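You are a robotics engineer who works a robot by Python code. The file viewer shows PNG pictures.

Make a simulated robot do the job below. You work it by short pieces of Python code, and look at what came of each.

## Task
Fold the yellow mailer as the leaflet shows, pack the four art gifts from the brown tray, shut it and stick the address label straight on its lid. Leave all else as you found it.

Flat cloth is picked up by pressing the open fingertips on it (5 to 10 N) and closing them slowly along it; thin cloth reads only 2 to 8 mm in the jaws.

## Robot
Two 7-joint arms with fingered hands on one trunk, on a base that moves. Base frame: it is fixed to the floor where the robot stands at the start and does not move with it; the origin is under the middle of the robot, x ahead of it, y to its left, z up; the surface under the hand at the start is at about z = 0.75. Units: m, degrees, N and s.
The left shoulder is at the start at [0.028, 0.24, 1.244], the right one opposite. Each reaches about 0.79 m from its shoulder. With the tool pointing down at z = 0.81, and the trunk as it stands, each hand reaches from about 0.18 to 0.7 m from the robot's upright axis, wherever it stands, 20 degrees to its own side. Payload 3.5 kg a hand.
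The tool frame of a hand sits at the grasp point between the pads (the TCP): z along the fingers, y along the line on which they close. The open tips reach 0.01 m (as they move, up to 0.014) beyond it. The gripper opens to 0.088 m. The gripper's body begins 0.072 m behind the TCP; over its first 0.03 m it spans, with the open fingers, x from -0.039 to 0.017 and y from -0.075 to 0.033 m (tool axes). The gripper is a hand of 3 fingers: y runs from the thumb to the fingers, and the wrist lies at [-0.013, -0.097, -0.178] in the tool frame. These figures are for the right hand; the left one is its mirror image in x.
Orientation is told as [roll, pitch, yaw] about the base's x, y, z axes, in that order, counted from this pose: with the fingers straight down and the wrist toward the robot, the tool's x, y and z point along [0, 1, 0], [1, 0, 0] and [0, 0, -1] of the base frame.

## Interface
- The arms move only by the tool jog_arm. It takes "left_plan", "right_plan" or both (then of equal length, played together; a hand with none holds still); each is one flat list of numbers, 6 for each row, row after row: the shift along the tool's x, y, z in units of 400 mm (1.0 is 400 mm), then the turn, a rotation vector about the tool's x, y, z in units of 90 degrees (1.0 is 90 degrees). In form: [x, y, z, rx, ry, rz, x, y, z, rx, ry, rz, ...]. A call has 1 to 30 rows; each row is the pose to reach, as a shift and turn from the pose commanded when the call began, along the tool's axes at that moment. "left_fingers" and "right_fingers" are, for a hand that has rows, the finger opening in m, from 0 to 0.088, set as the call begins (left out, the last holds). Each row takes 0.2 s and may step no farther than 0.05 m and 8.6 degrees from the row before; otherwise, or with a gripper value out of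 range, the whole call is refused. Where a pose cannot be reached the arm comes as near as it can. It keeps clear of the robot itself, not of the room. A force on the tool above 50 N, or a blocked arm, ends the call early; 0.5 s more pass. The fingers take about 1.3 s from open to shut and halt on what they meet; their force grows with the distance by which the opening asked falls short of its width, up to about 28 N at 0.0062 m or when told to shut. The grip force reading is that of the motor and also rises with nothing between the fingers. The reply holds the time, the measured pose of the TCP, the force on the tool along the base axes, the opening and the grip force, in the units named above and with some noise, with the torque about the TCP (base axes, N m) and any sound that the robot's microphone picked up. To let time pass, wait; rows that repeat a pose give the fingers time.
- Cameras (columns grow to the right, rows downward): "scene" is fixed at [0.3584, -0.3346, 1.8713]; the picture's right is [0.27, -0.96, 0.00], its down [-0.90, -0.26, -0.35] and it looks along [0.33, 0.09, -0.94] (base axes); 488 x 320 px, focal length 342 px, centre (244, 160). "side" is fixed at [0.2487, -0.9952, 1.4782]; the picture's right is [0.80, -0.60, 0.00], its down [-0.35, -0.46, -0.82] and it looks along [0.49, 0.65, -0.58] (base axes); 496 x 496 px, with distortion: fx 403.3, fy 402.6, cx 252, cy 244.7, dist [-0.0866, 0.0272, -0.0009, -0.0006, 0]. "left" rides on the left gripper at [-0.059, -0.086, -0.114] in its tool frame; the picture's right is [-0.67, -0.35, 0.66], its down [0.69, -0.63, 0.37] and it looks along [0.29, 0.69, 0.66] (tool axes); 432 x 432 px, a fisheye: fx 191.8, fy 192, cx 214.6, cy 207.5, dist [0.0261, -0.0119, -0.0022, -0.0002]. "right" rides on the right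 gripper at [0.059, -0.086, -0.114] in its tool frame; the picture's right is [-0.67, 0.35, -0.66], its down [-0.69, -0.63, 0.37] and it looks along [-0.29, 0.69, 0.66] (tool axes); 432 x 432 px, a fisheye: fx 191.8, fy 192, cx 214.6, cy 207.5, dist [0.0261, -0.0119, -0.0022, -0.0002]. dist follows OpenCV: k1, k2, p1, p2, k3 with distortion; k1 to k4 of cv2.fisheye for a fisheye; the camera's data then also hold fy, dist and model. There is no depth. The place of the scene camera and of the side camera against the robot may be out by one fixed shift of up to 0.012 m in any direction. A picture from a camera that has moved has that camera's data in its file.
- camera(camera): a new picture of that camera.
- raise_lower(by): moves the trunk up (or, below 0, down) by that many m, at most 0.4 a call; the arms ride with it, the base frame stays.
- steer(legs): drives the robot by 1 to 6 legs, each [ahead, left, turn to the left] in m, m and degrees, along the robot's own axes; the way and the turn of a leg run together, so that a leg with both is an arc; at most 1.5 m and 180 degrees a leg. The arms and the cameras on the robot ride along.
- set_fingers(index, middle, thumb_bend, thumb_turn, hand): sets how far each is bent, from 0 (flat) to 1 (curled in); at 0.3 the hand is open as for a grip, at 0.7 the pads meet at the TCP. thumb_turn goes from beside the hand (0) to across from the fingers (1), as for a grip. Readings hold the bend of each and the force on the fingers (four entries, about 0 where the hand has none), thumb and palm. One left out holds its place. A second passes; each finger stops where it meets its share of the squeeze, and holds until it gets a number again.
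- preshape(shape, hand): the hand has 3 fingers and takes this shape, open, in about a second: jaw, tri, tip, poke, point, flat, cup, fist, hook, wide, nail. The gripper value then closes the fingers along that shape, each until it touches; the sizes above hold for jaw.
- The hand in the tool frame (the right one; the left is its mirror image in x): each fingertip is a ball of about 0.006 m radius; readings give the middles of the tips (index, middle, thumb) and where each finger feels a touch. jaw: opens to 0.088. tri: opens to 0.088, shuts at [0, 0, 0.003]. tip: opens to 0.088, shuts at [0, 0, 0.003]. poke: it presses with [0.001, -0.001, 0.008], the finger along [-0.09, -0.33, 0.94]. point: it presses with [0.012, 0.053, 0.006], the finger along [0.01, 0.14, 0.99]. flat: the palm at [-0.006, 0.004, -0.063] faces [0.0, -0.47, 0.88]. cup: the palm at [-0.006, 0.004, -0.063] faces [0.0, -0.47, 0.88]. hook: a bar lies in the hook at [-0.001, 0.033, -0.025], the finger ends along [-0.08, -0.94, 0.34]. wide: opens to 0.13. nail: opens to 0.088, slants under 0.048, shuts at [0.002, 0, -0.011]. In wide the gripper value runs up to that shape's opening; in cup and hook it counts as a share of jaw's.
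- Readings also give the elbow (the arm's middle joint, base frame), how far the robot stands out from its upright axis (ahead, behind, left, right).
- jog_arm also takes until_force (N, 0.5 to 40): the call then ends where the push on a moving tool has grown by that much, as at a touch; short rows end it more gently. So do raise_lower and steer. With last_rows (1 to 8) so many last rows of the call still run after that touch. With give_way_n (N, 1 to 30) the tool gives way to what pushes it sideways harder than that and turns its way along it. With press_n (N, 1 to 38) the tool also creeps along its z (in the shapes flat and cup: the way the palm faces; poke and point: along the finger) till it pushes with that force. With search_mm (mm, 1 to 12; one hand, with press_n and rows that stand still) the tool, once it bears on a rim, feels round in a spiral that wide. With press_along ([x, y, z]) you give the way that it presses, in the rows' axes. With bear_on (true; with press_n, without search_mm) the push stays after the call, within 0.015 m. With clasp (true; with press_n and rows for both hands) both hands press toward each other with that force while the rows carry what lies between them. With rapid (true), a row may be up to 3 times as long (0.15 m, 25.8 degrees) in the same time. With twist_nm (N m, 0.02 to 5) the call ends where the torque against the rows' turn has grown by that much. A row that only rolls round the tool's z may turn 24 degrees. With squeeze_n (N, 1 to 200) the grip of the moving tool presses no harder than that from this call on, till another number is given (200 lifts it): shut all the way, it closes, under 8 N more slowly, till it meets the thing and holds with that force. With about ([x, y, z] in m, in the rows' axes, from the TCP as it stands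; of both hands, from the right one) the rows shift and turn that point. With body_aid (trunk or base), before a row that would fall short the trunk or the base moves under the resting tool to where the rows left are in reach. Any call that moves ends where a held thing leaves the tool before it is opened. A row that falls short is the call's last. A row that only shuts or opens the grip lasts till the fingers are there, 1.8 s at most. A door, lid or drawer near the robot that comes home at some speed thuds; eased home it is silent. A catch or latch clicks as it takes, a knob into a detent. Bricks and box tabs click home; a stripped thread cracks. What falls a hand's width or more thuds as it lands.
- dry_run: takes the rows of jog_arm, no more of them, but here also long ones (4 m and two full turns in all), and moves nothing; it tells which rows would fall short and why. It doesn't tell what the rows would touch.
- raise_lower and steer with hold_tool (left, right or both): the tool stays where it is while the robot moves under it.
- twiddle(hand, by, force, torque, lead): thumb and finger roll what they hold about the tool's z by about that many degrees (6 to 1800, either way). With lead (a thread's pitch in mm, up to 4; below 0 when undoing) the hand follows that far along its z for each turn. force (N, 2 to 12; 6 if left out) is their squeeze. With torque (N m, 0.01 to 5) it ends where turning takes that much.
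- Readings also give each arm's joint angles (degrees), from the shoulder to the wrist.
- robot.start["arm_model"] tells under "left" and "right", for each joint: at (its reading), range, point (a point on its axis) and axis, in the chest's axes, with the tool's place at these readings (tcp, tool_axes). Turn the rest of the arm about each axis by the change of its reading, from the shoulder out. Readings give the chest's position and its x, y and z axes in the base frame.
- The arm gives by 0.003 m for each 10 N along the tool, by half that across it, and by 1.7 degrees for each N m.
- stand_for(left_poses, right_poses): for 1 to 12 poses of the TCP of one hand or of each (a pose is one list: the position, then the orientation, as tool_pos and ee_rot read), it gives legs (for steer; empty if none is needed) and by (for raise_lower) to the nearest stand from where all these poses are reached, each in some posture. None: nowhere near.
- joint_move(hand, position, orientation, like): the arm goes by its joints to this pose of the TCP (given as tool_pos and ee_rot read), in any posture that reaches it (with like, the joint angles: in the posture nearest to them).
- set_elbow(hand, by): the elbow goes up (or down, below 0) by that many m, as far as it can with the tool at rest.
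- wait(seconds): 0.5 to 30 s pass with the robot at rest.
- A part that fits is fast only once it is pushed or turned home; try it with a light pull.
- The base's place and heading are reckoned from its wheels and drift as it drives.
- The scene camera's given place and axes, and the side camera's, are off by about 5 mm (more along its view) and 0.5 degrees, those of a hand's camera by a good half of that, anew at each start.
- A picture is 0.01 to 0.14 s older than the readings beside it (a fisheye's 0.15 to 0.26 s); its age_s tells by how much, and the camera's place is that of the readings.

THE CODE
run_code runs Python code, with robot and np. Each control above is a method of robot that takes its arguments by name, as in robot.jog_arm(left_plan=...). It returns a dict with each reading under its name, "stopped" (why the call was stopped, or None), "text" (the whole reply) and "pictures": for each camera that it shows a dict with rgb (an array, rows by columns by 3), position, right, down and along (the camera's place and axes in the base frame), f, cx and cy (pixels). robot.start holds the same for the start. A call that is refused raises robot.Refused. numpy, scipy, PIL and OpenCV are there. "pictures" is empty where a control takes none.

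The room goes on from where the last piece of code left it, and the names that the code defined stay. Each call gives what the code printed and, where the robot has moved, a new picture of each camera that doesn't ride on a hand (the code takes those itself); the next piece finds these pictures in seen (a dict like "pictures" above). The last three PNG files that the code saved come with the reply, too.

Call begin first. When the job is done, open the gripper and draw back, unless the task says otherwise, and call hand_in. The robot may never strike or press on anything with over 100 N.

Request:
begin()

```text
The code runs in /workdir/runs/start0.
time: 0.0
left_tool_pos: [0.3912, 0.2207, 0.9551]
left_ee_rot: [0.0, 0.1, 0.1]
left_force: [-0.1, -0.8, 0.1]
left_torque: [0.0, 0.02, 0.0]
left_gripper_width: 0.0877
left_gripper_force: 0.0
left_shape: jaw
left_bend: [0.3, 0.3, 0.3, 0.97]
left_finger forces: [0.0, 0.0, 0.0, 0.0, 0.0, 0.0]
left_fingertips: [[-0.005, 0.0491, 0.0025], [0.0089, 0.0502, 0.0031], [-0.0003, -0.0504, 0.0015]]
left_joint angles: [7.5, -1.5, 1.6, 133.0, 42.0, -124.8, 43.1]
left_elbow: [0.0821, 0.2314, 0.9468]
right_tool_pos: [0.4132, -0.1821, 0.9776]
right_ee_rot: [0.0, 0.1, -0.1]
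right_force: [-0.2, 1.0, 0.1]
right_torque: [0.0, 0.01, -0.01]
right_gripper_width: 0.0875
right_gripper_force: 0.1
right_shape: jaw
right_bend: [0.3, 0.3, 0.3, 0.97]
right_finger forces: [0.1, 0.0, 0.0, 0.0, 0.0, 0.1]
right_fingertips: [[0.005, 0.0485, 0.0023], [-0.0091, 0.0499, 0.0024], [-0.0002, -0.0498, 0.0011]]
right_joint angles: [14.1, -9.1, -0.5, 129.7, 35.5, -129.1, 43.8]
right_elbow: [0.1095, -0.1875, 0.9574]
trunk travel left (down, up): [-0.32, 0.135]
robot x, y, heading: [0.0014, 0.0034, -0.1]
stands out: [0.478, 0.23, 0.297, 0.305]
chest position: [-0.0137, 0.0013, 1.2444]
chest axes: [[0.9987, 0.0, -0.0512], [0.0, 1.0, -0.0002], [0.0512, 0.0002, 0.9987]]
at 0 s; pictures: scene, side
```

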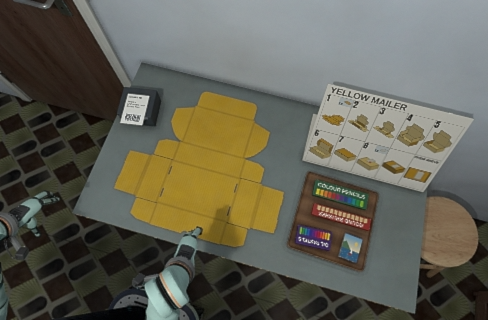

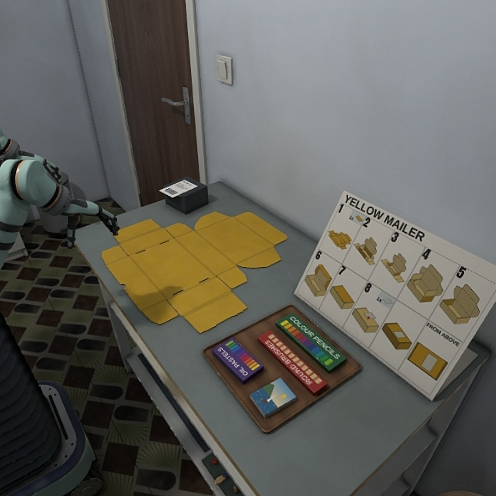

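```python
import cv2, json
from PIL import Image
print(robot.start.keys())
print(robot.start['arm_model'])
for k,v in robot.start['pictures'].items():
    print(k,{a:b for a,b in v.items() if a!='rgb'})
def save(img,name,s=1,crop=None):
    if crop is not None:
        x0,y0,x1,y1=crop; img=img[y0:y1,x0:x1]
    if s!=1: img=cv2.resize(img,None,fx=s,fy=s,interpolation=cv2.INTER_CUBIC)
    Image.fromarray(img).save(name)
P=robot.start['pictures']
save(P['scene']['rgb'],'a.png',3)
save(P['side']['rgb'],'b.png',5,(280,180,496,410))
r=robot.camera(camera='right')
print({a:b for a,b in r['pictures']['right'].items() if a!='rgb'})
save(r['pictures']['right']['rgb'],'c.png',2)
```

```text
dict_keys(['stopped', 'text', 'time', 'left_tool_pos', 'left_ee_rot', 'left_force', 'left_torque', 'left_gripper_width', 'left_gripper_force', 'left_shape', 'left_bend', 'left_finger forces', 'left_fingertips', 'left_joint angles', 'left_elbow', 'right_tool_pos', 'right_ee_rot', 'right_force', 'right_torque', 'right_gripper_width', 'right_gripper_force', 'right_shape', 'right_bend', 'right_finger forces', 'right_fingertips', 'right_joint angles', 'right_elbow', 'trunk travel left (down, up)', 'robot x, y, heading', 'stands out', 'chest position', 'chest axes', 'pictures', 'arm_model'])
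{'left': {'at': [7.48, -1.51, 1.56, 133.02, 41.96, -124.78, 43.06], 'range': [[-66.0, 170.0], [-23.0, 147.0], [-147.0, 147.0], [2.0, 144.0], [-164.0, 164.0], [-164.0, 164.0], [-172.0, 172.0]], 'point': [[0.0383, 0.1728, 0.0012], [0.0409, 0.2401, 0.0013], [0.0521, 0.2376, -0.0883], [0.107, 0.2312, -0.2937], [0.1878, 0.2314, -0.2419], [0.3123, 0.2336, -0.0926], [0.3476, 0.2336, -0.1348]], 'axis': [[0.0004, -0.9553, -0.2957], [0.9913, -0.0385, 0.1257], [-0.1246, 0.0285, 0.9918], [-0.0147, -0.9995, 0.0269], [-0.6403, -0.0112, -0.768], [-0.7744, -0.6327, 0.0036], [-0.6422, -0.0002, 0.7666]], 'slides': [False, False, False, False, False, False, False], 'tcp': [0.4182, 0.221, -0.2652], 'tool_axes': [[0.0, 1.0, 0.0002], [0.9987, 0.0, 0.0515], [0.0515, 0.0002, -0.9987]]}, 'right': {'at': [14.14, -9.08, -0.46, 129.74, 35.52, -129.08, 43.79], 'range': [[-66.0, 170.0], [-23.0, 147.0], [-147.0, 147.0], [2.0, 144.0], [-164.0, 164.0], [-164.0, 164.0], [-172.0, 172.0]], 'point': [[0.0383, -0.1732, 0.0011], [0.0431, -0.2404, 0.0017], [0.063, -0.2254, -0.0852], [0.1374, -0.1881, -0.281], [0.2155, -0.1871, -0.2252], [0.3328, -0.1957, -0.0704], [0.3682, -0.1957, -0.1126]], 'axis': [[-0.0004, -0.9554, 0.2954], [-0.9694, -0.0721, -0.2347], [0.2203, 0.166, -0.9612], [0.116, -0.9829, -0.1432], [0.6038, -0.0447, 0.7959], [0.7805, -0.6251, 0.0012], [0.642, 0.0001, -0.7667]], 'slides': [False, False, False, False, False, False, False], 'tcp': [0.4387, -0.183, -0.2431], 'tool_axes': [[0.0001, 1.0, 0.0002], [0.9987, -0.0001, 0.0513], [0.0513, 0.0002, -0.9987]]}}
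scene {'position': array([ 0.3584, -0.3346,  1.8713]), 'right': array([ 0.274 , -0.9617,  0.    ]), 'down': array([-0.9022, -0.257 , -0.3464]), 'along': array([ 0.3331,  0.0949, -0.9381]), 'f': 342.2, 'cx': 244.0, 'cy': 160.0, 'age_s': 0.062}
right {'position': array([ 0.3279, -0.1237,  1.0917]), 'right': array([ 0.3492, -0.6692,  0.6559]), 'down': array([-0.6291, -0.6861, -0.3652]), 'along': array([ 0.6944, -0.2851, -0.6606]), 'f': 191.8, 'cx': 214.6, 'cy': 207.5, 'fy': 192.0, 'dist': array([ 0.0261, -0.0119, -0.0022, -0.0002]), 'model': 'fisheye', 'age_s': 0.206}
left {'position': array([0.3081, 0.1608, 1.0703]), 'right': array([-0.3485, -0.6702, -0.6553]), 'down': array([-0.6296,  0.6853, -0.3662]), 'along': array([ 0.6945,  0.2849, -0.6608]), 'f': 191.8, 'cx': 214.6, 'cy': 207.5, 'fy': 192.0, 'dist': array([ 0.0261, -0.0119, -0.0022, -0.0002]), 'model': 'fisheye', 'age_s': 0.206}
side {'position': array([ 0.2487, -0.9952,  1.4782]), 'right': array([ 0.8001, -0.5999,  0.    ]), 'down': array([-0.3457, -0.461 , -0.8173]), 'along': array([ 0.4903,  0.6539, -0.5762]), 'f': 403.3, 'cx': 252.0, 'cy': 244.7, 'fy': 402.6, 'dist': array([-0.0866,  0.0272, -0.0009, -0.0006,  0.    ]), 'model': 'radial', 'age_s': 0.094}
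{'position': array([ 0.3279, -0.1237,  1.0917]), 'right': array([ 0.3492, -0.6692,  0.6559]), 'down': array([-0.6291, -0.6861, -0.3652]), 'along': array([ 0.6944, -0.2851, -0.6606]), 'f': 191.8, 'cx': 214.6, 'cy': 207.5, 'fy': 192.0, 'dist': array([ 0.0261, -0.0119, -0.0022, -0.0002]), 'model': 'fisheye', 'age_s': 0.206}
at 0 s; pictures: a.png, b.png, c.png
```

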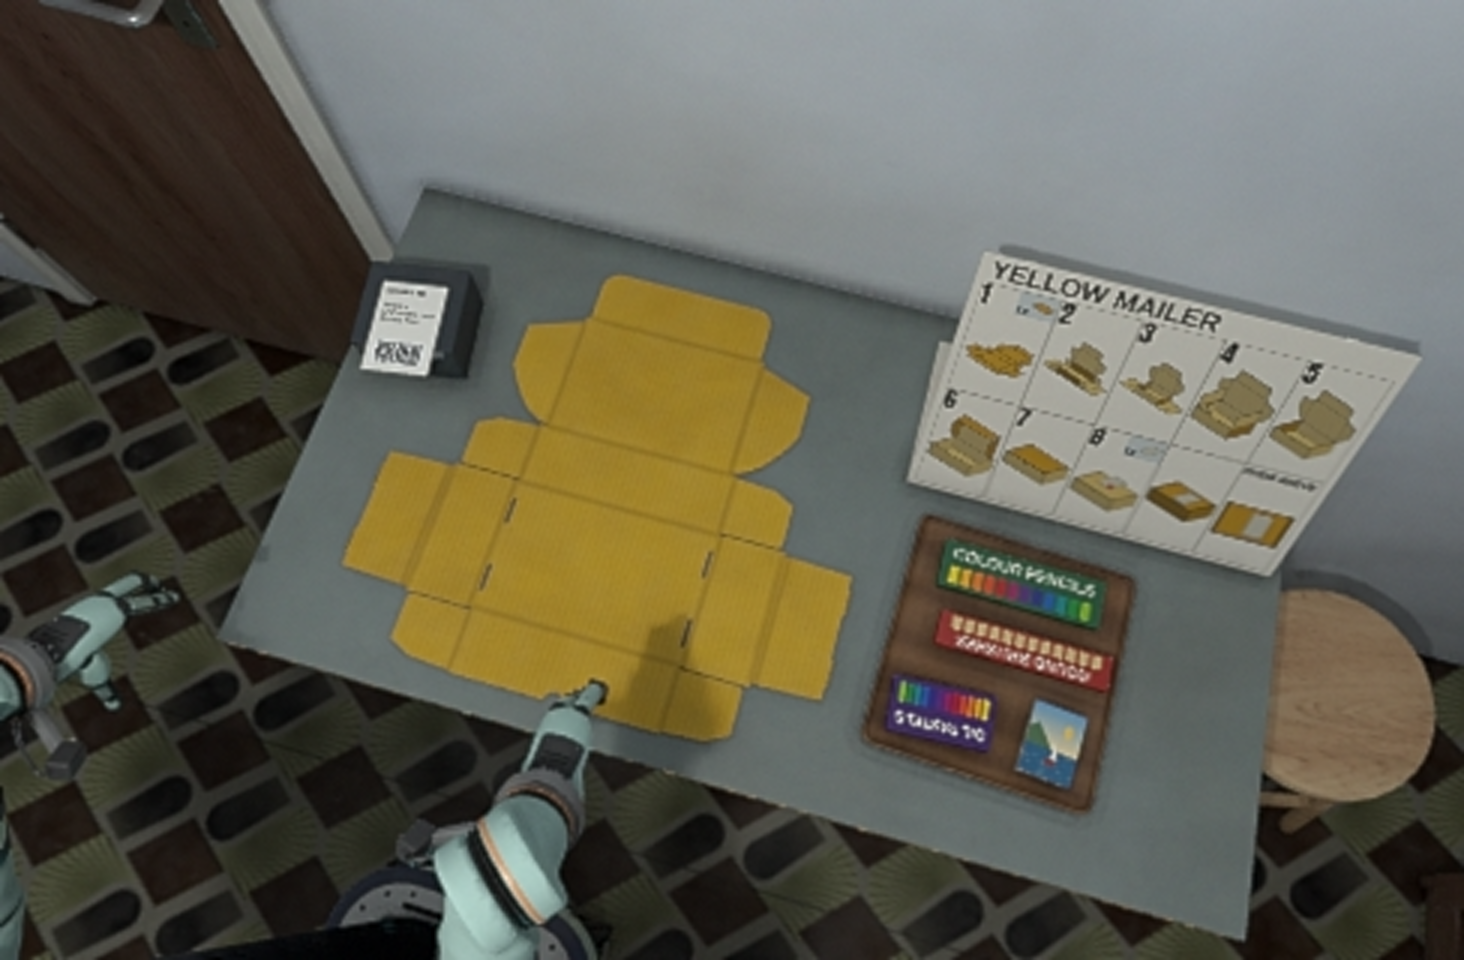

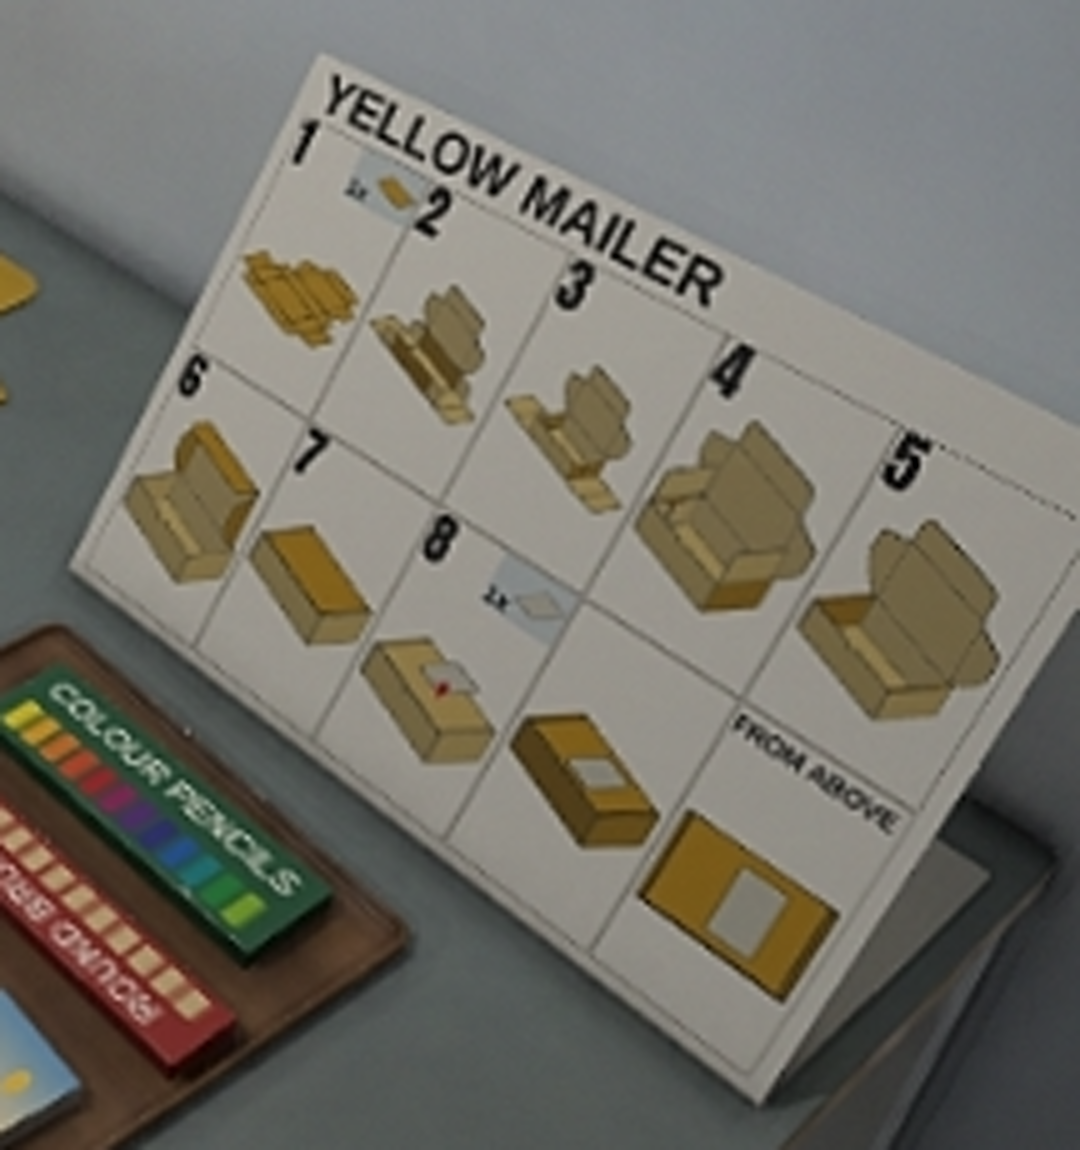

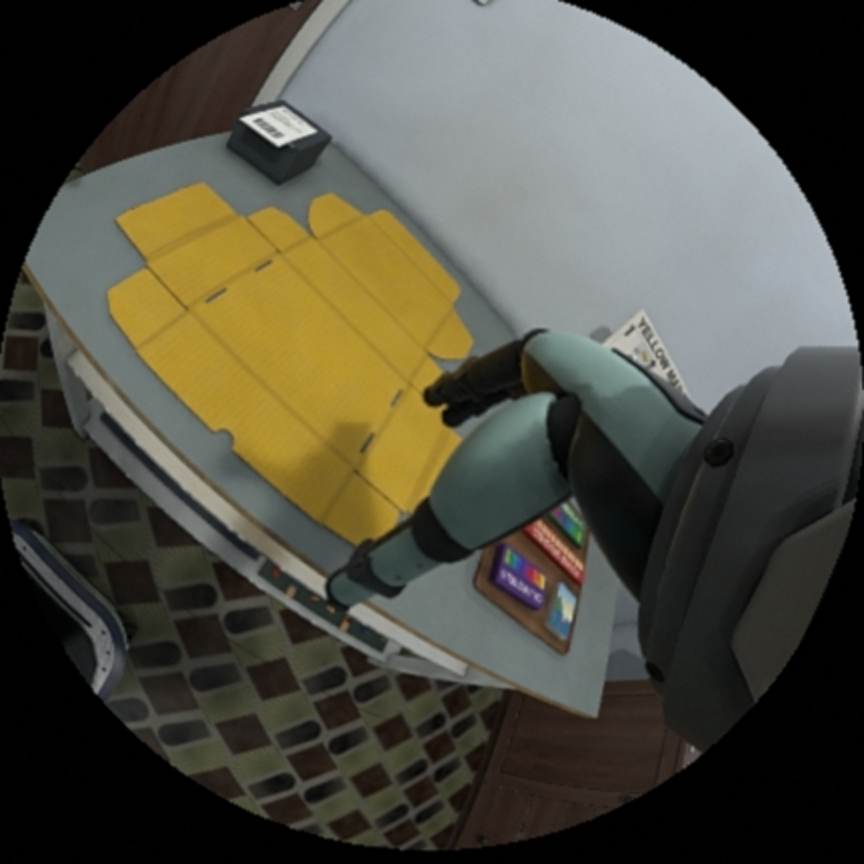

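```python
import time
from scipy.spatial.transform import Rotation as Rot
def proj(cam,pts):
    pts=np.asarray(pts,float); sh=pts.shape[:-1]
    d=pts.reshape(-1,3)-cam['position']
    X=d@cam['right'];Y=d@cam['down'];Z=d@cam['along']
    fx=cam['f'];fy=cam.get('fy',fx);m=cam.get('model')
    if m=='fisheye':
        r=np.hypot(X,Y);th=np.arctan2(r,Z);k=cam['dist']
        thd=th*(1+k[0]*th**2+k[1]*th**4+k[2]*th**6+k[3]*th**8)
        s=thd/np.maximum(r,1e-9);u=X*s;v=Y*s
        bad=th>1.35
    else:
        Zs=np.maximum(Z,1e-6);x=X/Zs;y=Y/Zs;bad=Z<=0
        if m=='radial':
            k1,k2,p1,p2,k3=cam['dist'];r2=x*x+y*y;c=1+k1*r2+k2*r2**2+k3*r2**3
            u=x*c+2*p1*x*y+p2*(r2+2*x*x);v=y*c+p1*(r2+2*y*y)+2*p2*x*y
        else: u,v=x,y
    o=np.stack([u*fx+cam['cx'],v*fy+cam['cy']],-1);o[bad]=-1000
    return o.reshape(sh+(2,))
def ray(cam,uv):
    fx=cam['f'];fy=cam.get('fy',fx);m=cam.get('model')
    u=(uv[0]-cam['cx'])/fx;v=(uv[1]-cam['cy'])/fy
    if m=='fisheye':
        thd=np.hypot(u,v);th=thd;k=cam['dist']
        for i in range(20): th=thd/(1+k[0]*th**2+k[1]*th**4+k[2]*th**6+k[3]*th**8)
        d=np.array([u/max(thd,1e-9)*np.sin(th),v/max(thd,1e-9)*np.sin(th),np.cos(th)])
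    elif m=='radial':
        p=cv2.undistortPoints(np.array([[[u,v]]]),np.eye(3),np.array(cam['dist']))[0,0];d=np.array([p[0],p[1],1])
    else: d=np.array([u,v,1])
    w=d[0]*cam['right']+d[1]*cam['down']+d[2]*cam['along']
    return w/np.linalg.norm(w)
def onz(cam,uv,z):
    w=ray(cam,uv);return cam['position']+w*(z-cam['position'][2])/w[2]
def tri(obs):
    A=np.zeros((3,3));b=np.zeros(3)
    for cam,uv in obs:
        w=ray(cam,uv);M=np.eye(3)-np.outer(w,w);A+=M;b+=M@cam['position']
    p=np.linalg.solve(A,b)
    return p,[round(float(np.linalg.norm(np.cross(p-c['position'],ray(c,uv)))),4) for c,uv in obs]
def ortho(cam,z,xr,yr,res=0.001,grid=0.05):
    # image: up = +x, left = +y
    xs=np.arange(xr[1],xr[0],-res);ys=np.arange(yr[1],yr[0],-res)
    Yg,Xg=np.meshgrid(ys,xs);p=proj(cam,np.stack([Xg,Yg,np.full_like(Xg,z)],-1)).astype(np.float32)
    im=cv2.remap(cam['rgb'],p[...,0],p[...,1],cv2.INTER_CUBIC)
    if grid:
        ov=im.copy()
        for x in np.arange(np.ceil(xr[0]/grid)*grid,xr[1],grid):
            r=int(round((xr[1]-x)/res));cv2.line(ov,(0,r),(im.shape[1],r),(0,255,255),1)
        for y in np.arange(np.ceil(yr[0]/grid)*grid,yr[1],grid):
            c=int(round((yr[1]-y)/res));cv2.line(ov,(c,0),(c,im.shape[0]),(0,255,255),1)
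        im=cv2.addWeighted(im,.75,ov,.25,0)
        for x in np.arange(np.ceil(xr[0]/grid)*grid,xr[1],grid):
            r=int(round((xr[1]-x)/res));cv2.putText(im,'%.2f'%x,(2,r-2),0,.4,(255,255,255),1)
        for y in np.arange(np.ceil(yr[0]/grid)*grid,yr[1],grid):
            c=int(round((yr[1]-y)/res));cv2.putText(im,'%.2f'%y,(c+2,12),0,.4,(255,255,255),1)
    return im
camR0=r['pictures']['right']
save(ortho(P['scene'],0.75,(0.3,1.05),(-1.0,0.35)),'a.png')
save(ortho(P['side'],0.75,(0.3,1.05),(-1.0,0.35)),'b.png')
save(ortho(camR0,0.75,(0.3,1.05),(-1.0,0.35)),'c.png')
```

```text
at 0 s; pictures: a.png, b.png, c.png
```

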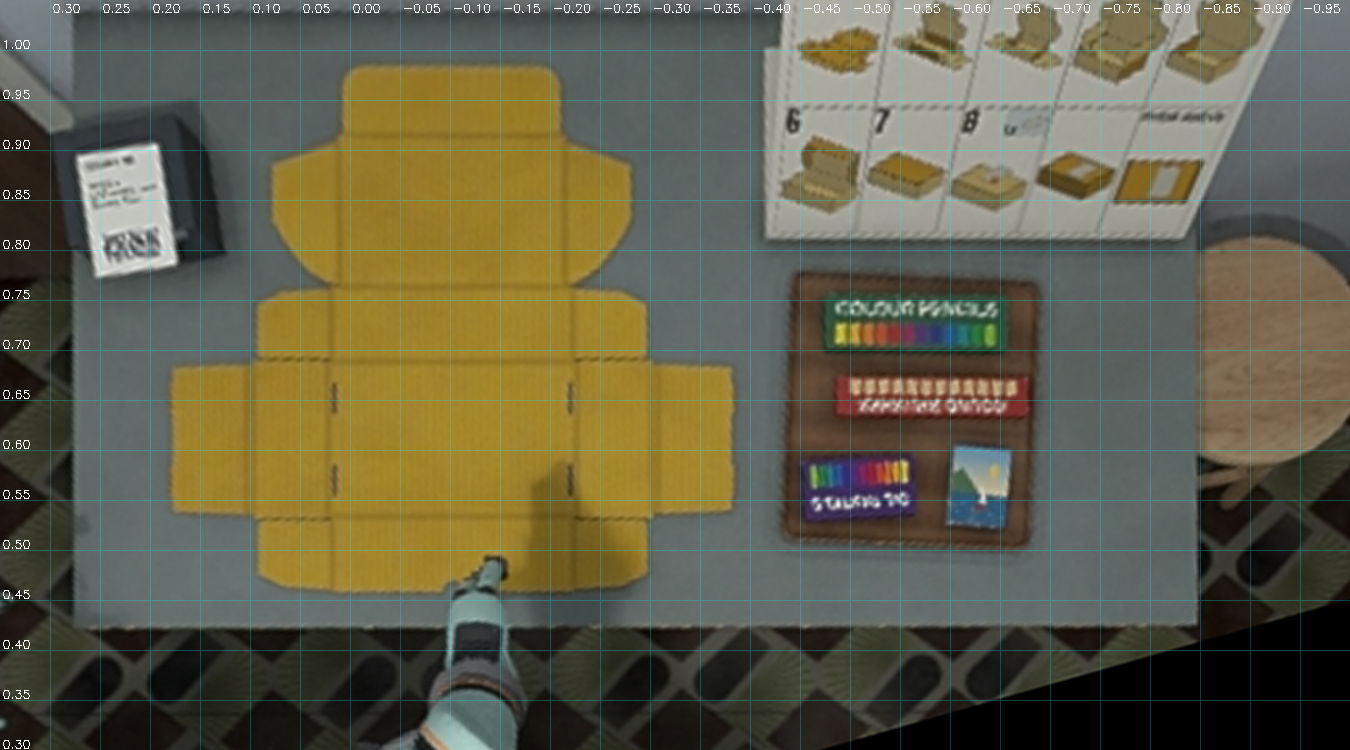

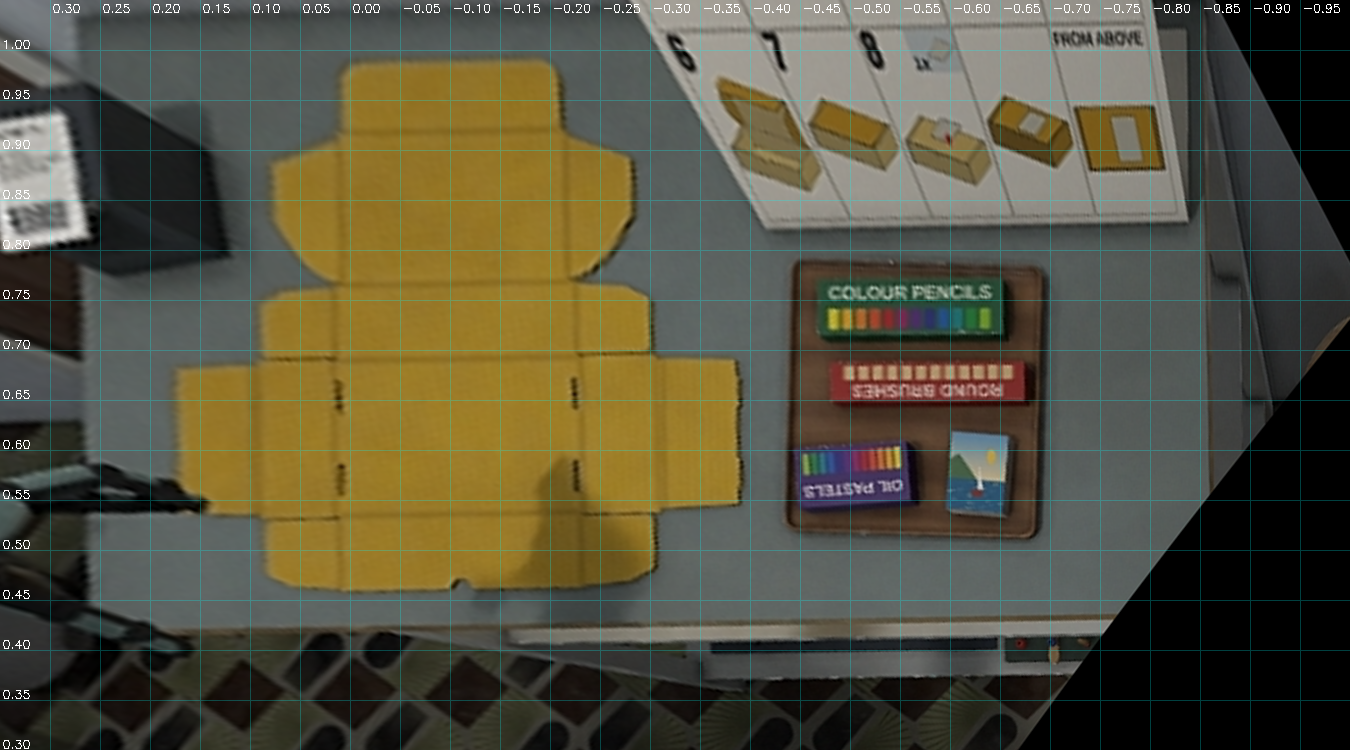

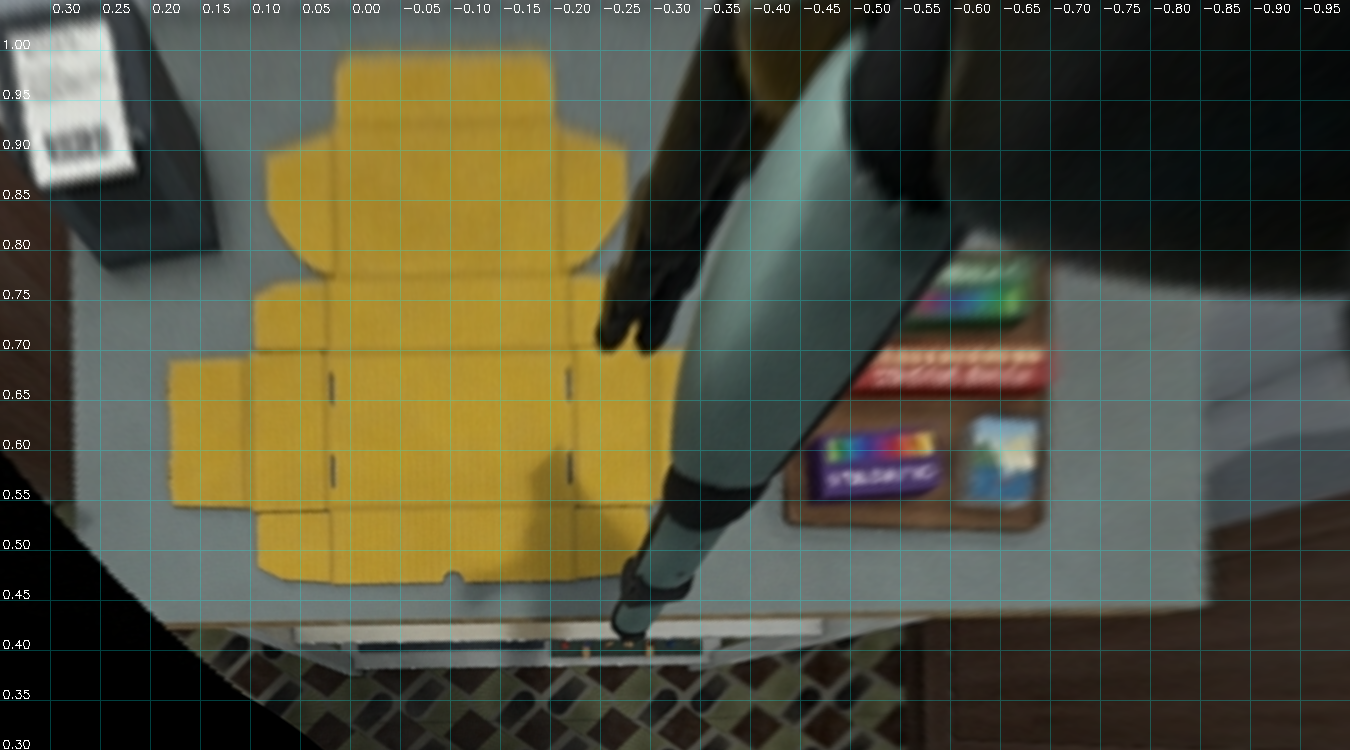

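```python
def warp(img,quad,w,h):
    M=cv2.getPerspectiveTransform(np.float32(quad),np.float32([[0,0],[w,0],[w,h],[0,h]]))
    return cv2.warpPerspective(img,M,(w,h),flags=cv2.INTER_CUBIC)
acc=[];acc2=[]
for i in range(6):
    acc.append(robot.camera(camera='side')['pictures']['side']['rgb'].astype(float))
    acc2.append(robot.camera(camera='scene')['pictures']['scene']['rgb'].astype(float))
sd=np.clip(np.mean(acc,0),0,255).astype(np.uint8);sc=np.clip(np.mean(acc2,0),0,255).astype(np.uint8)
save(warp(sd,[[344,191],[514,273],[432,401],[294,294]],1500,900),'a.png')
save(warp(sc,[[328,84],[473,118],[424,191],[303,160]],1500,900),'b.png')
save(sd,'c.png',5,(80,170,310,350))
print(r['text'])
```

```text
taken
at 0 s; pictures: a.png, b.png, c.png
```

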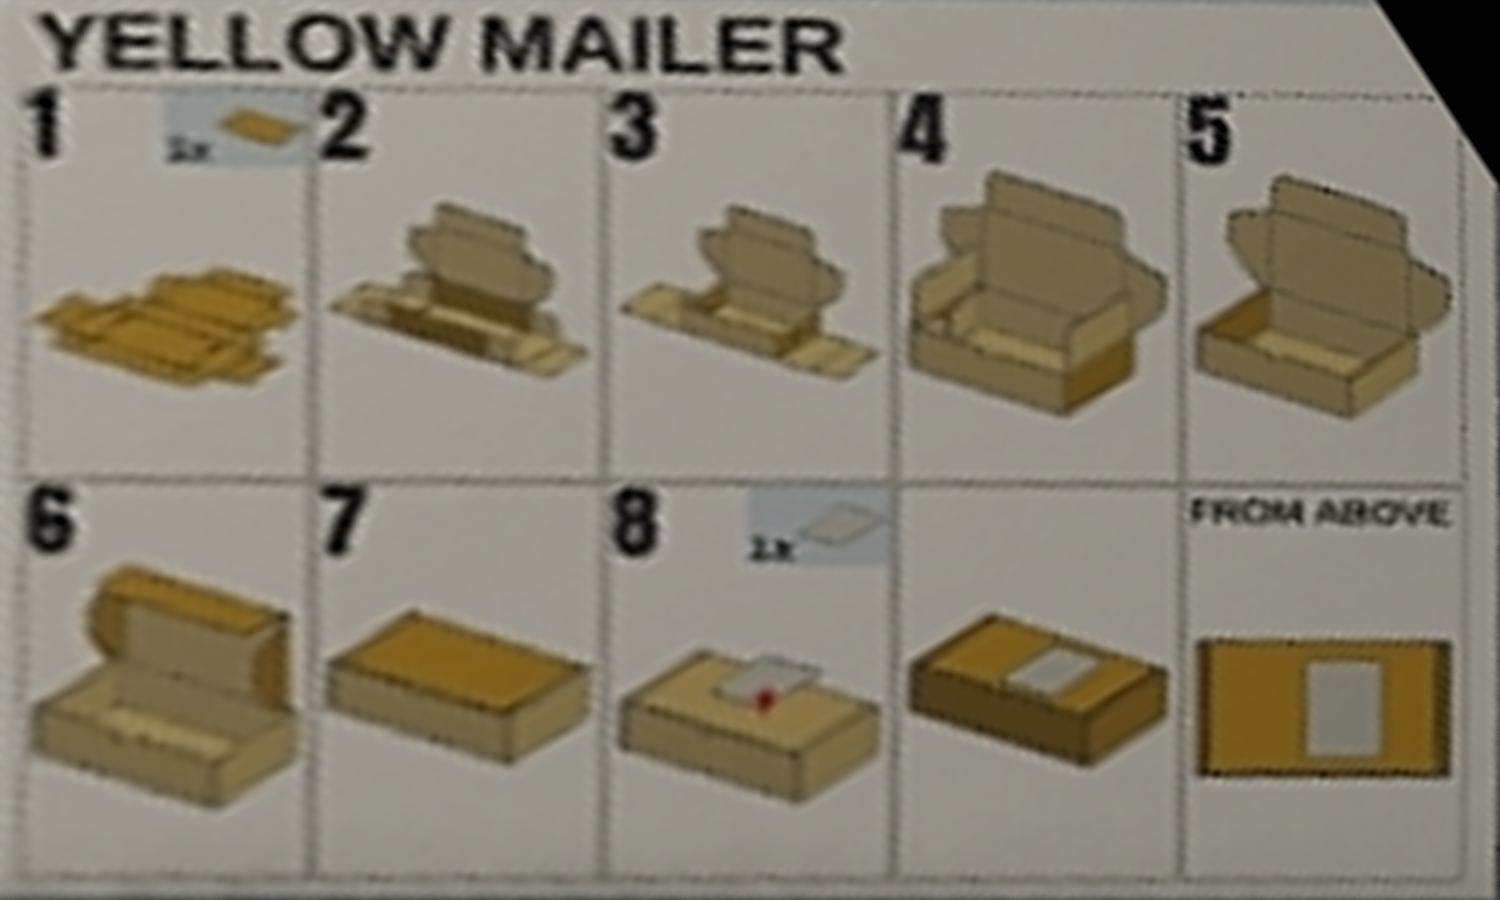

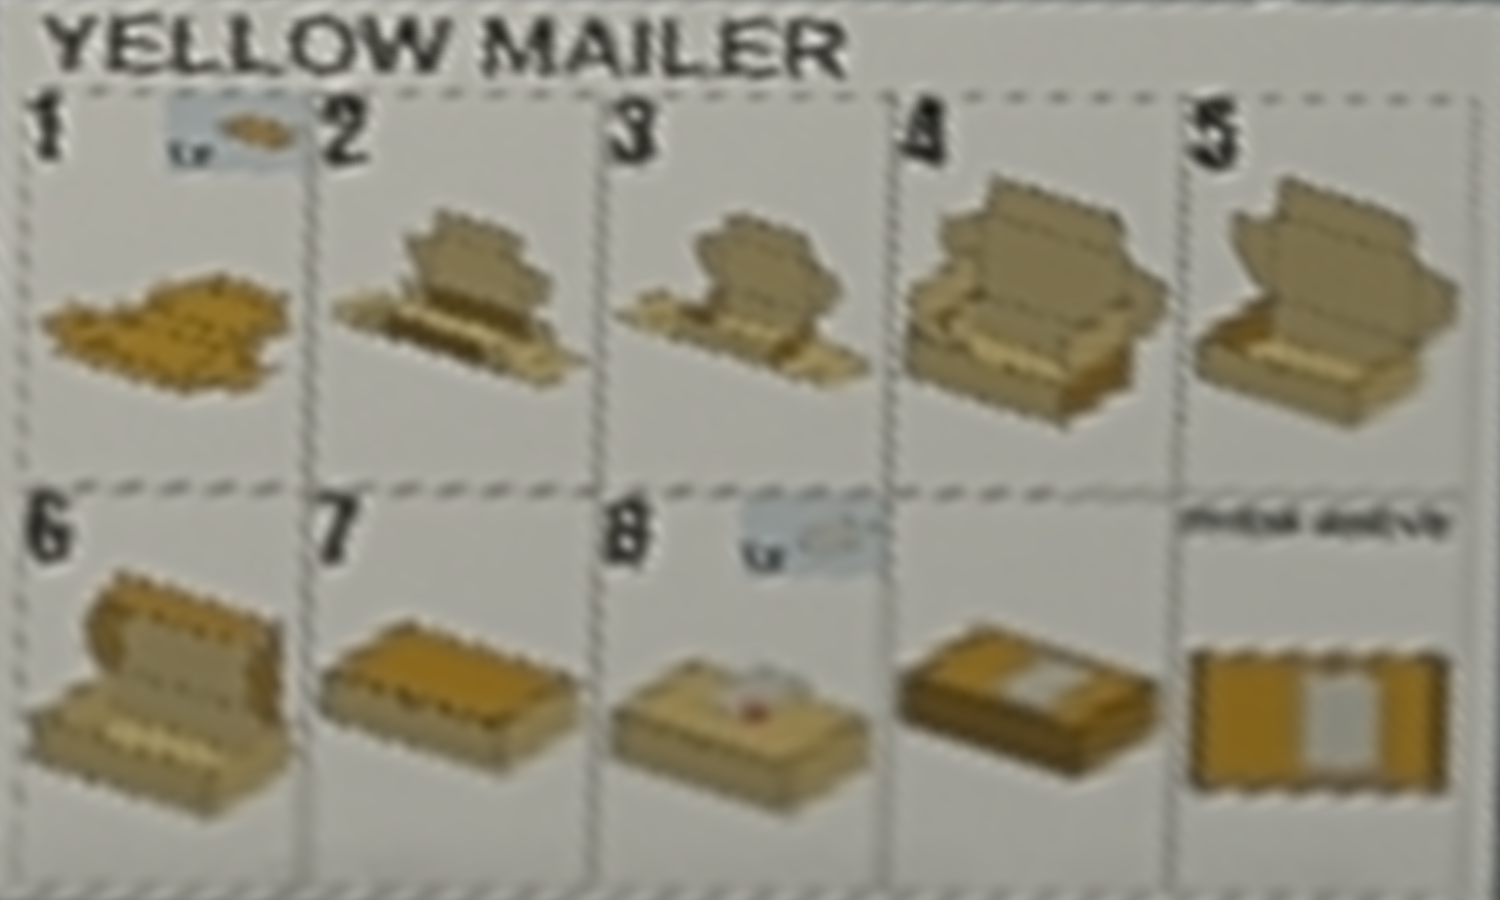

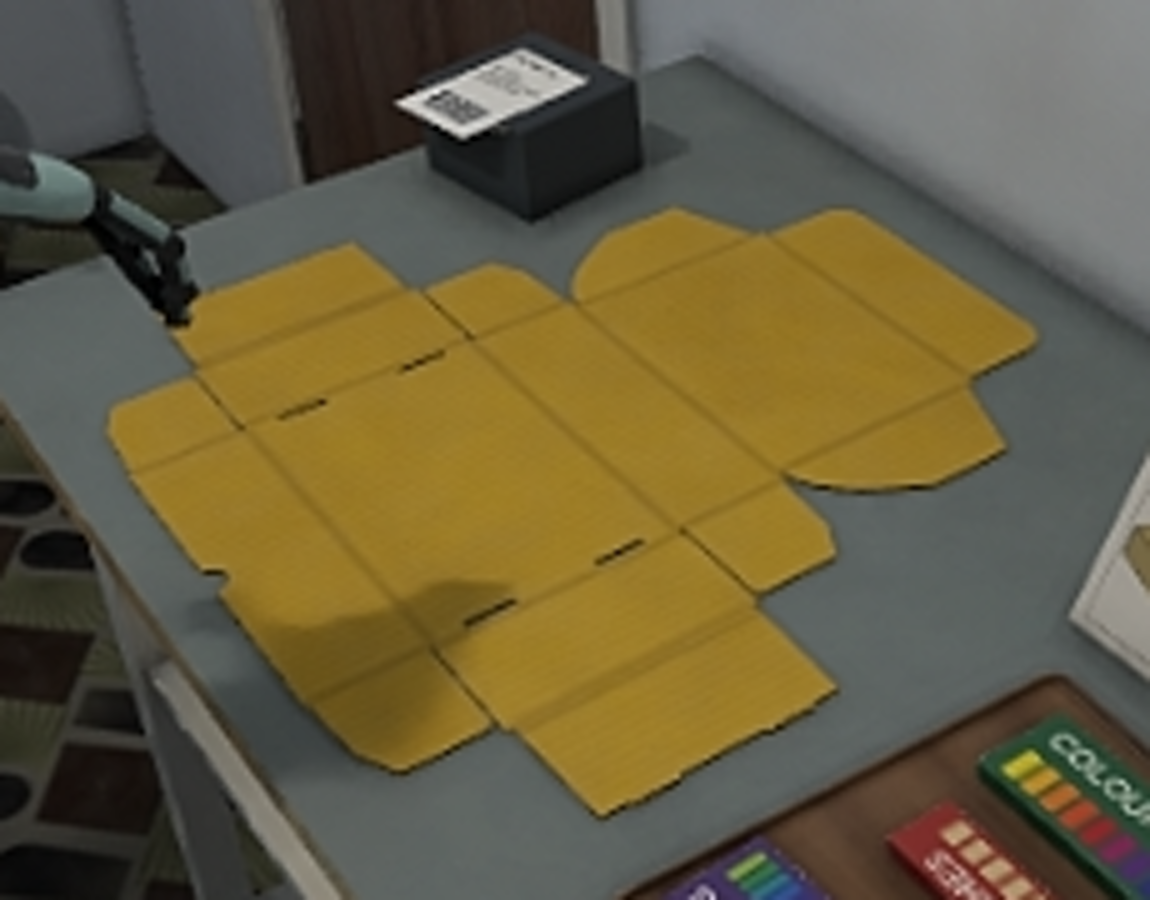

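```python
R0=np.array([[0,1,0],[1,0,0],[0,0,-1]],float).T
def Rrpy(r,p,y): return Rot.from_euler('xyz',[r,p,y],degrees=True).as_matrix()@R0
def rpy(R): return Rot.from_matrix(R@R0.T).as_euler('xyz',degrees=True)
def rot(ax,deg):
    ax=np.array({'x':[1,0,0],'y':[0,1,0],'z':[0,0,1]}[ax] if isinstance(ax,str) else ax,float)
    return Rot.from_rotvec(ax/np.linalg.norm(ax)*np.radians(deg)).as_matrix()
S={'last':robot.start,'cmd':{}}
def meas(h,r=None):
    r=r or S['last'];return np.array(r[h+'_tool_pos'],float),Rrpy(*r[h+'_ee_rot'])
def sync(h=None):
    for k in ([h] if h else ['left','right']): S['cmd'][k]=meas(k)
sync()
def upd(r):
    if 'left_tool_pos' in r: S['last']=r
    return r
def tips(h,r=None):
    r=r or S['last'];p,R=meas(h,r);return p+np.array(r[h+'_fingertips'])@R.T
def st(h=None):
    r=S['last']
    for k in ([h] if h else ['left','right']):
        print(k[0].upper(),'p',np.round(r[k+'_tool_pos'],4).tolist(),'rot',np.round(r[k+'_ee_rot'],1).tolist(),'F',np.round(r[k+'_force'],1).tolist(),'w',r[k+'_gripper_width'],'ff',r[k+'_finger forces'],'q',np.round(r[k+'_joint angles']).astype(int).tolist())
def interp(p0,Ra,p1,Rb,step,astep,nmin=1):
    rv=Rot.from_matrix(Ra.T@Rb).as_rotvec()
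    n=max(nmin,int(np.ceil(max(np.linalg.norm(p1-p0)/step,np.degrees(np.linalg.norm(rv))/astep)-1e-6)))
    return [(p0+(p1-p0)*i/n,Ra@Rot.from_rotvec(rv*i/n).as_matrix()) for i in range(1,n+1)]
def rows(base,poses):
    p0,Ra=base;o=[]
    for p,R in poses:
        o+=list(Ra.T@(p-p0)/0.4)+list(np.degrees(Rot.from_matrix(Ra.T@R).as_rotvec())/90)
    return [float(x) for x in o]
def dens(h,wps,step=0.03,astep=7):
    p,R=S['cmd'][h];o=[]
    for w in wps:
        p1=np.array(p if w[0] is None else w[0],float);R1=R if w[1] is None else w[1]
        o+=interp(p,R,p1,R1,step,astep);p,R=p1,R1
    return o
def notes(r):
    keys=('time:','left_','right_','trunk travel','robot x','stands out','chest ')
    L=[l for l in r['text'].split('\n') if not l.startswith(keys) and l.strip()]
    if L: print('  >>',' | '.join(L))
    for k in r:
        if 'sound' in k or 'heard' in k: print('  SOUND',k,r[k])
def play(plans,fingers=None,quiet=False,**kw):
    n=max(len(v) for v in plans.values())
    plans={h:list(v)+[v[-1]]*(n-len(v)) for h,v in plans.items()}
    for i in range(0,n,30):
        a=dict(kw)
        for h,v in plans.items():
            a[h+'_plan']=rows(S['cmd'][h],v[i:i+30])
            if fingers and h in fingers and i==0: a[h+'_fingers']=fingers[h]
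        r=upd(robot.jog_arm(**a))
        if not quiet or r['stopped']: notes(r)
        for h,v in plans.items():
            tp,tR=v[i:i+30][-1];mp,mR=meas(h)
            ea=np.degrees(Rot.from_matrix(tR.T@mR).magnitude())
            if r['stopped'] or 'press_n' in kw or 'give_way_n' in kw or np.linalg.norm(tp-mp)>0.008 or ea>4:
                F=np.array(r[h+'_force'],float);Ft=mR.T@F
                off=-(mR@(Ft*np.array([.00015,.00015,.0003]))) if np.linalg.norm(F)>2 else 0
                S['cmd'][h]=(mp+off,mR)
                if not(r['stopped'] or 'press_n' in kw or 'give_way_n' in kw): print('  SHORT',h,np.round(mp-tp,4),round(ea,1))
            else: S['cmd'][h]=(tp,tR)
        if r['stopped']:
            print('  stopped:',r['stopped']);break
    return r
def go(h,p=None,R=None,f=None,step=0.03,astep=7,**kw):
    return play({h:dens(h,[(p,R)],step,astep)},None if f is None else {h:f},**kw)
def path(h,wps,f=None,step=0.03,astep=7,**kw):
    return play({h:dens(h,wps,step,astep)},None if f is None else {h:f},**kw)
def rel(h,d,**kw): return go(h,S['cmd'][h][0]+np.array(d,float),**kw)
def dry(h,wps):
    r=robot.dry_run(**{h+'_plan':rows(S['cmd'][h],[(np.array(p,float),R) for p,R in wps])});print(r['text']);return r
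def shot(c,n=1):
    ims=[robot.camera(camera=c)['pictures'][c] for i in range(n)]
    o=dict(ims[-1]);o['rgb']=np.clip(np.mean([i['rgb'].astype(float) for i in ims],0)+.5,0,255).astype(np.uint8);return o
def wait(s=0.5):
    r=upd(robot.wait(seconds=s));notes(r);return r
def shape(h,s):
    r=upd(robot.preshape(shape=s,hand=h));notes(r);return r
def persp(cam,target,fov=40,size=800,up=(0,0,1)):
    # virtual pinhole view from cam toward target
    a=np.array(target,float)-cam['position'];a/=np.linalg.norm(a)
    rt=np.cross(a,np.array(up,float));rt/=np.linalg.norm(rt);dn=np.cross(a,rt)
    f=size/2/np.tan(np.radians(fov/2));u,v=np.meshgrid(np.arange(size)-size/2,np.arange(size)-size/2)
    pts=cam['position']+a+u[...,None]/f*rt+v[...,None]/f*dn
    p=proj(cam,pts).astype(np.float32)
    return dict(rgb=cv2.remap(cam['rgb'],p[...,0],p[...,1],cv2.INTER_CUBIC),position=cam['position'],right=rt,down=dn,along=a,f=f,cx=size/2,cy=size/2)
save(sd,'a.png',3,(0,200,330,496))
cl=shot('left',3);save(cl['rgb'],'b.png',2)
cr=shot('right',3);save(persp(cr,[0.42,-0.15,0.7],80,900,(1,0,0))['rgb'],'c.png')
```

```text
at 0 s; pictures: a.png, b.png, c.png
```

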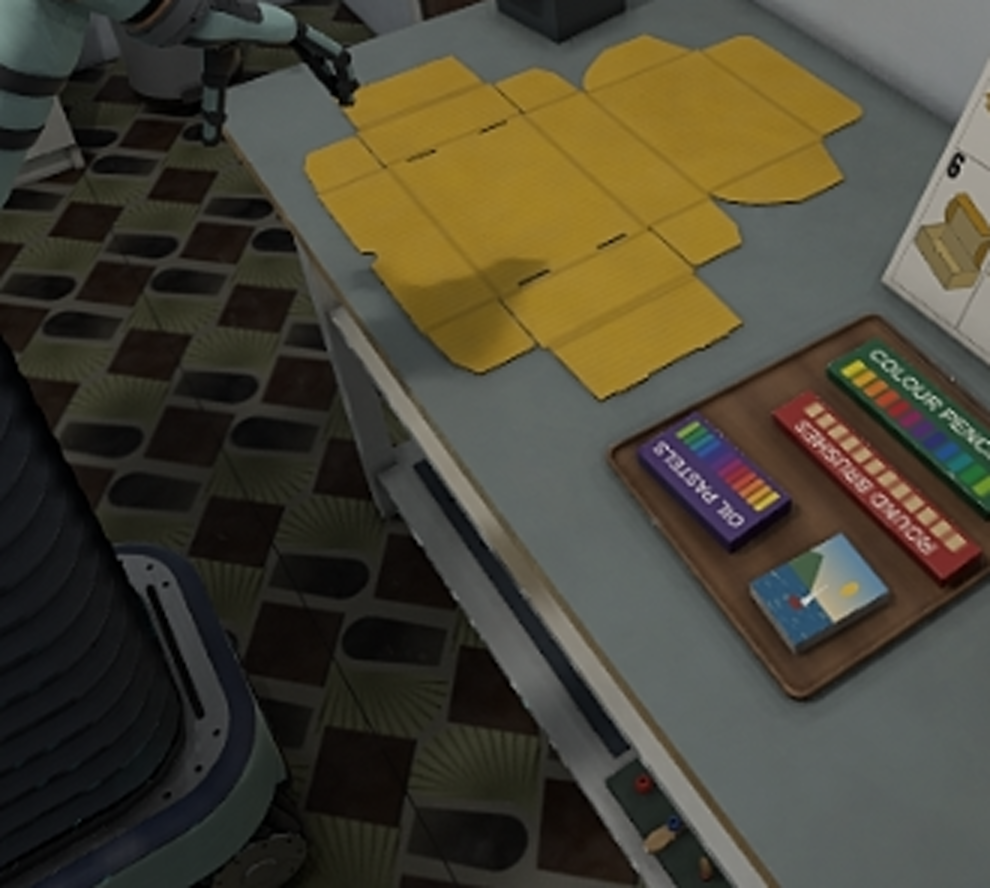

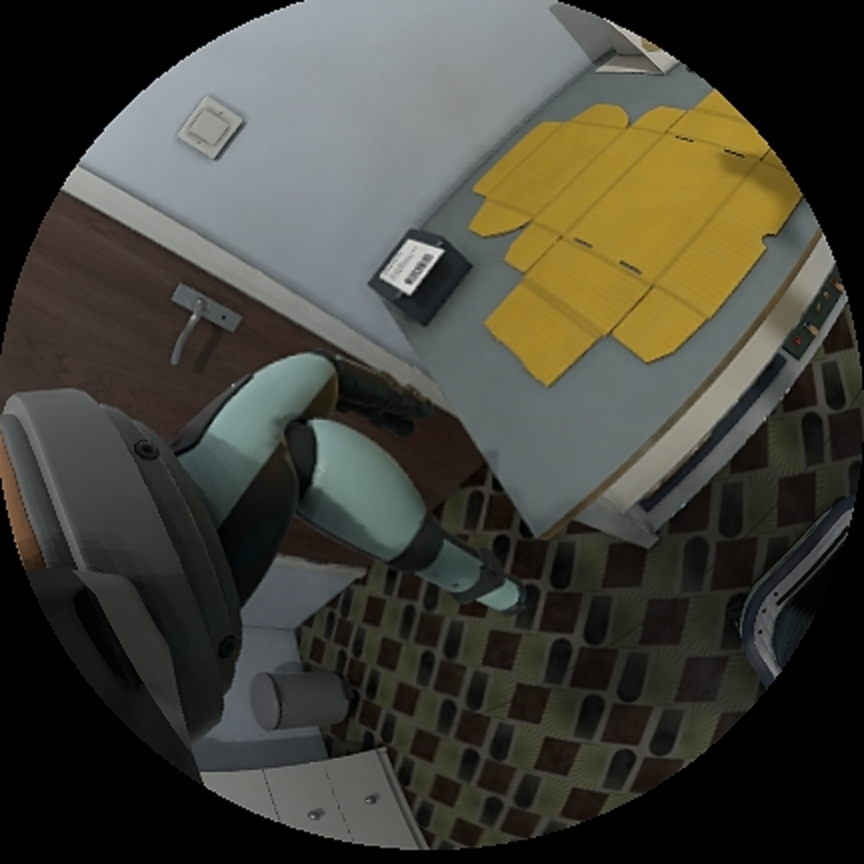

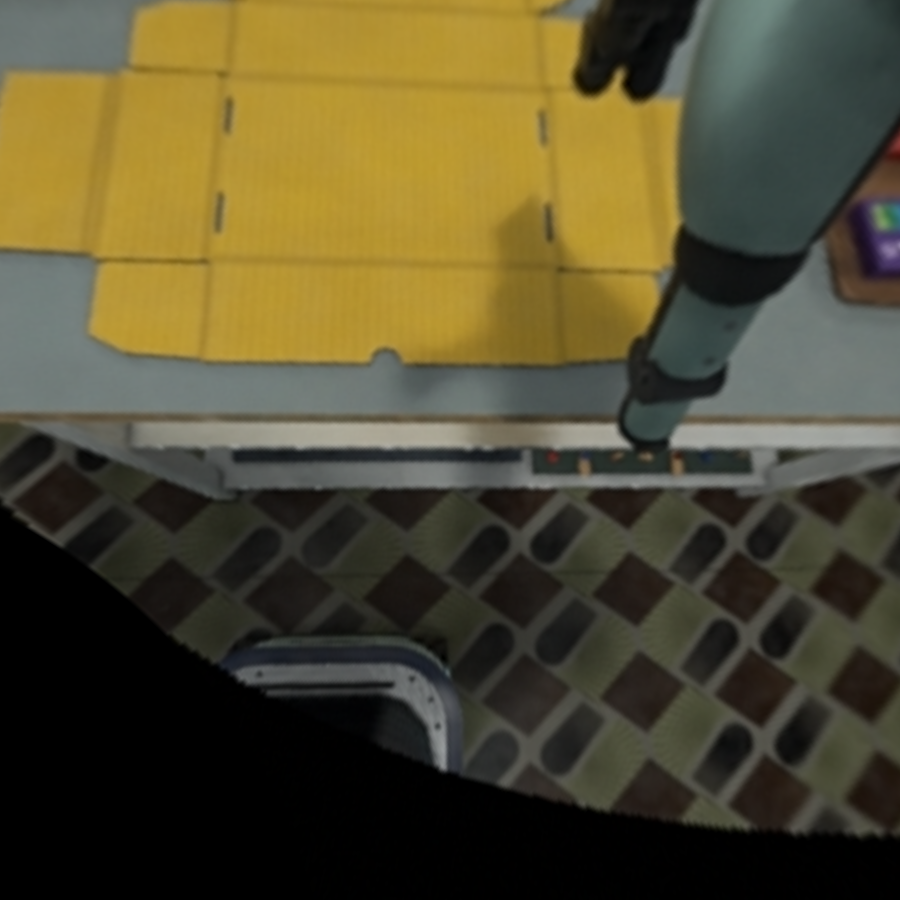

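```python
r=upd(robot.steer(legs=[[0.10,-0.105,0]]));print(r['text']);sync()
r=shape('right','nail');print(r['right_fingertips'],r['right_bend'])
r=go('right',f=0.04);print(r['right_fingertips'],r['right_bend'],r['right_gripper_width'])
r=wait(1);print(r['right_fingertips'],r['right_bend'],r['right_gripper_width'])
cl=shot('left',3);save(persp(cl,meas('right')[0]+[0,0,.05],50,900)['rgb'],'a.png')
cr=shot('right',3);save(persp(cr,meas('right')[0],60,900)['rgb'],'b.png')
```

```text
time: 1.9
left_tool_pos: [0.4892, 0.1153, 0.9563]
left_ee_rot: [0.0, 0.1, 0.0]
left_force: [-0.1, 0.4, 0.0]
left_torque: [-0.02, -0.01, -0.01]
left_gripper_width: 0.0877
left_gripper_force: 0.0
left_shape: jaw
left_bend: [0.3, 0.3, 0.3, 0.97]
left_finger forces: [0.0, 0.2, 0.0, 0.0, 0.1, 0.0]
left_fingertips: [[-0.005, 0.0491, 0.0025], [0.0089, 0.0502, 0.0031], [-0.0003, -0.0504, 0.0015]]
left_joint angles: [7.5, -1.6, 1.6, 133.1, 42.0, -124.9, 43.1]
left_elbow: [0.1755, 0.1266, 0.9465]
right_tool_pos: [0.5086, -0.2874, 0.977]
right_ee_rot: [0.0, 0.2, -0.1]
right_force: [0.5, 0.6, 0.5]
right_torque: [0.0, -0.02, 0.0]
right_gripper_width: 0.0876
right_gripper_force: 0.0
right_shape: jaw
right_bend: [0.3, 0.3, 0.3, 0.97]
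right_finger forces: [0.0, 0.0, 0.0, 0.0, 0.0, 0.1]
right_fingertips: [[0.005, 0.0485, 0.0023], [-0.0091, 0.0499, 0.0024], [-0.0002, -0.0498, 0.0011]]
right_joint angles: [14.1, -9.1, -0.4, 129.8, 35.5, -129.1, 43.8]
right_elbow: [0.2062, -0.2926, 0.9579]
trunk travel left (down, up): [-0.32, 0.135]
robot x, y, heading: [0.0942, -0.1049, -0.2]
stands out: [0.478, 0.257, 0.297, 0.305]
chest position: [0.0841, -0.1042, 1.2444]
chest axes: [[0.9987, -0.0025, -0.0516], [0.0025, 1.0, 0.0002], [0.0516, -0.0003, 0.9987]]
[[0.0002, 0.0476, 0.0019], [-0.0077, -0.0022, -0.0357], [-0.0002, -0.0498, 0.0011]] [0.31, 0.9, 0.3, 0.97]
  >> right joints allow a turn about the tool's z of: [0.0, -310.0]
[[0.001, 0.0266, -0.0116], [-0.0076, -0.003, -0.039], [-0.0004, -0.0269, -0.0115]] [0.59, 0.93, 0.38, 1.0] 0.041
[[0.001, 0.0266, -0.0116], [-0.0076, -0.003, -0.039], [-0.0004, -0.0269, -0.0115]] [0.59, 0.93, 0.38, 1.0] 0.041
at 6 s; pictures: scene, side, a.png, b.png
```

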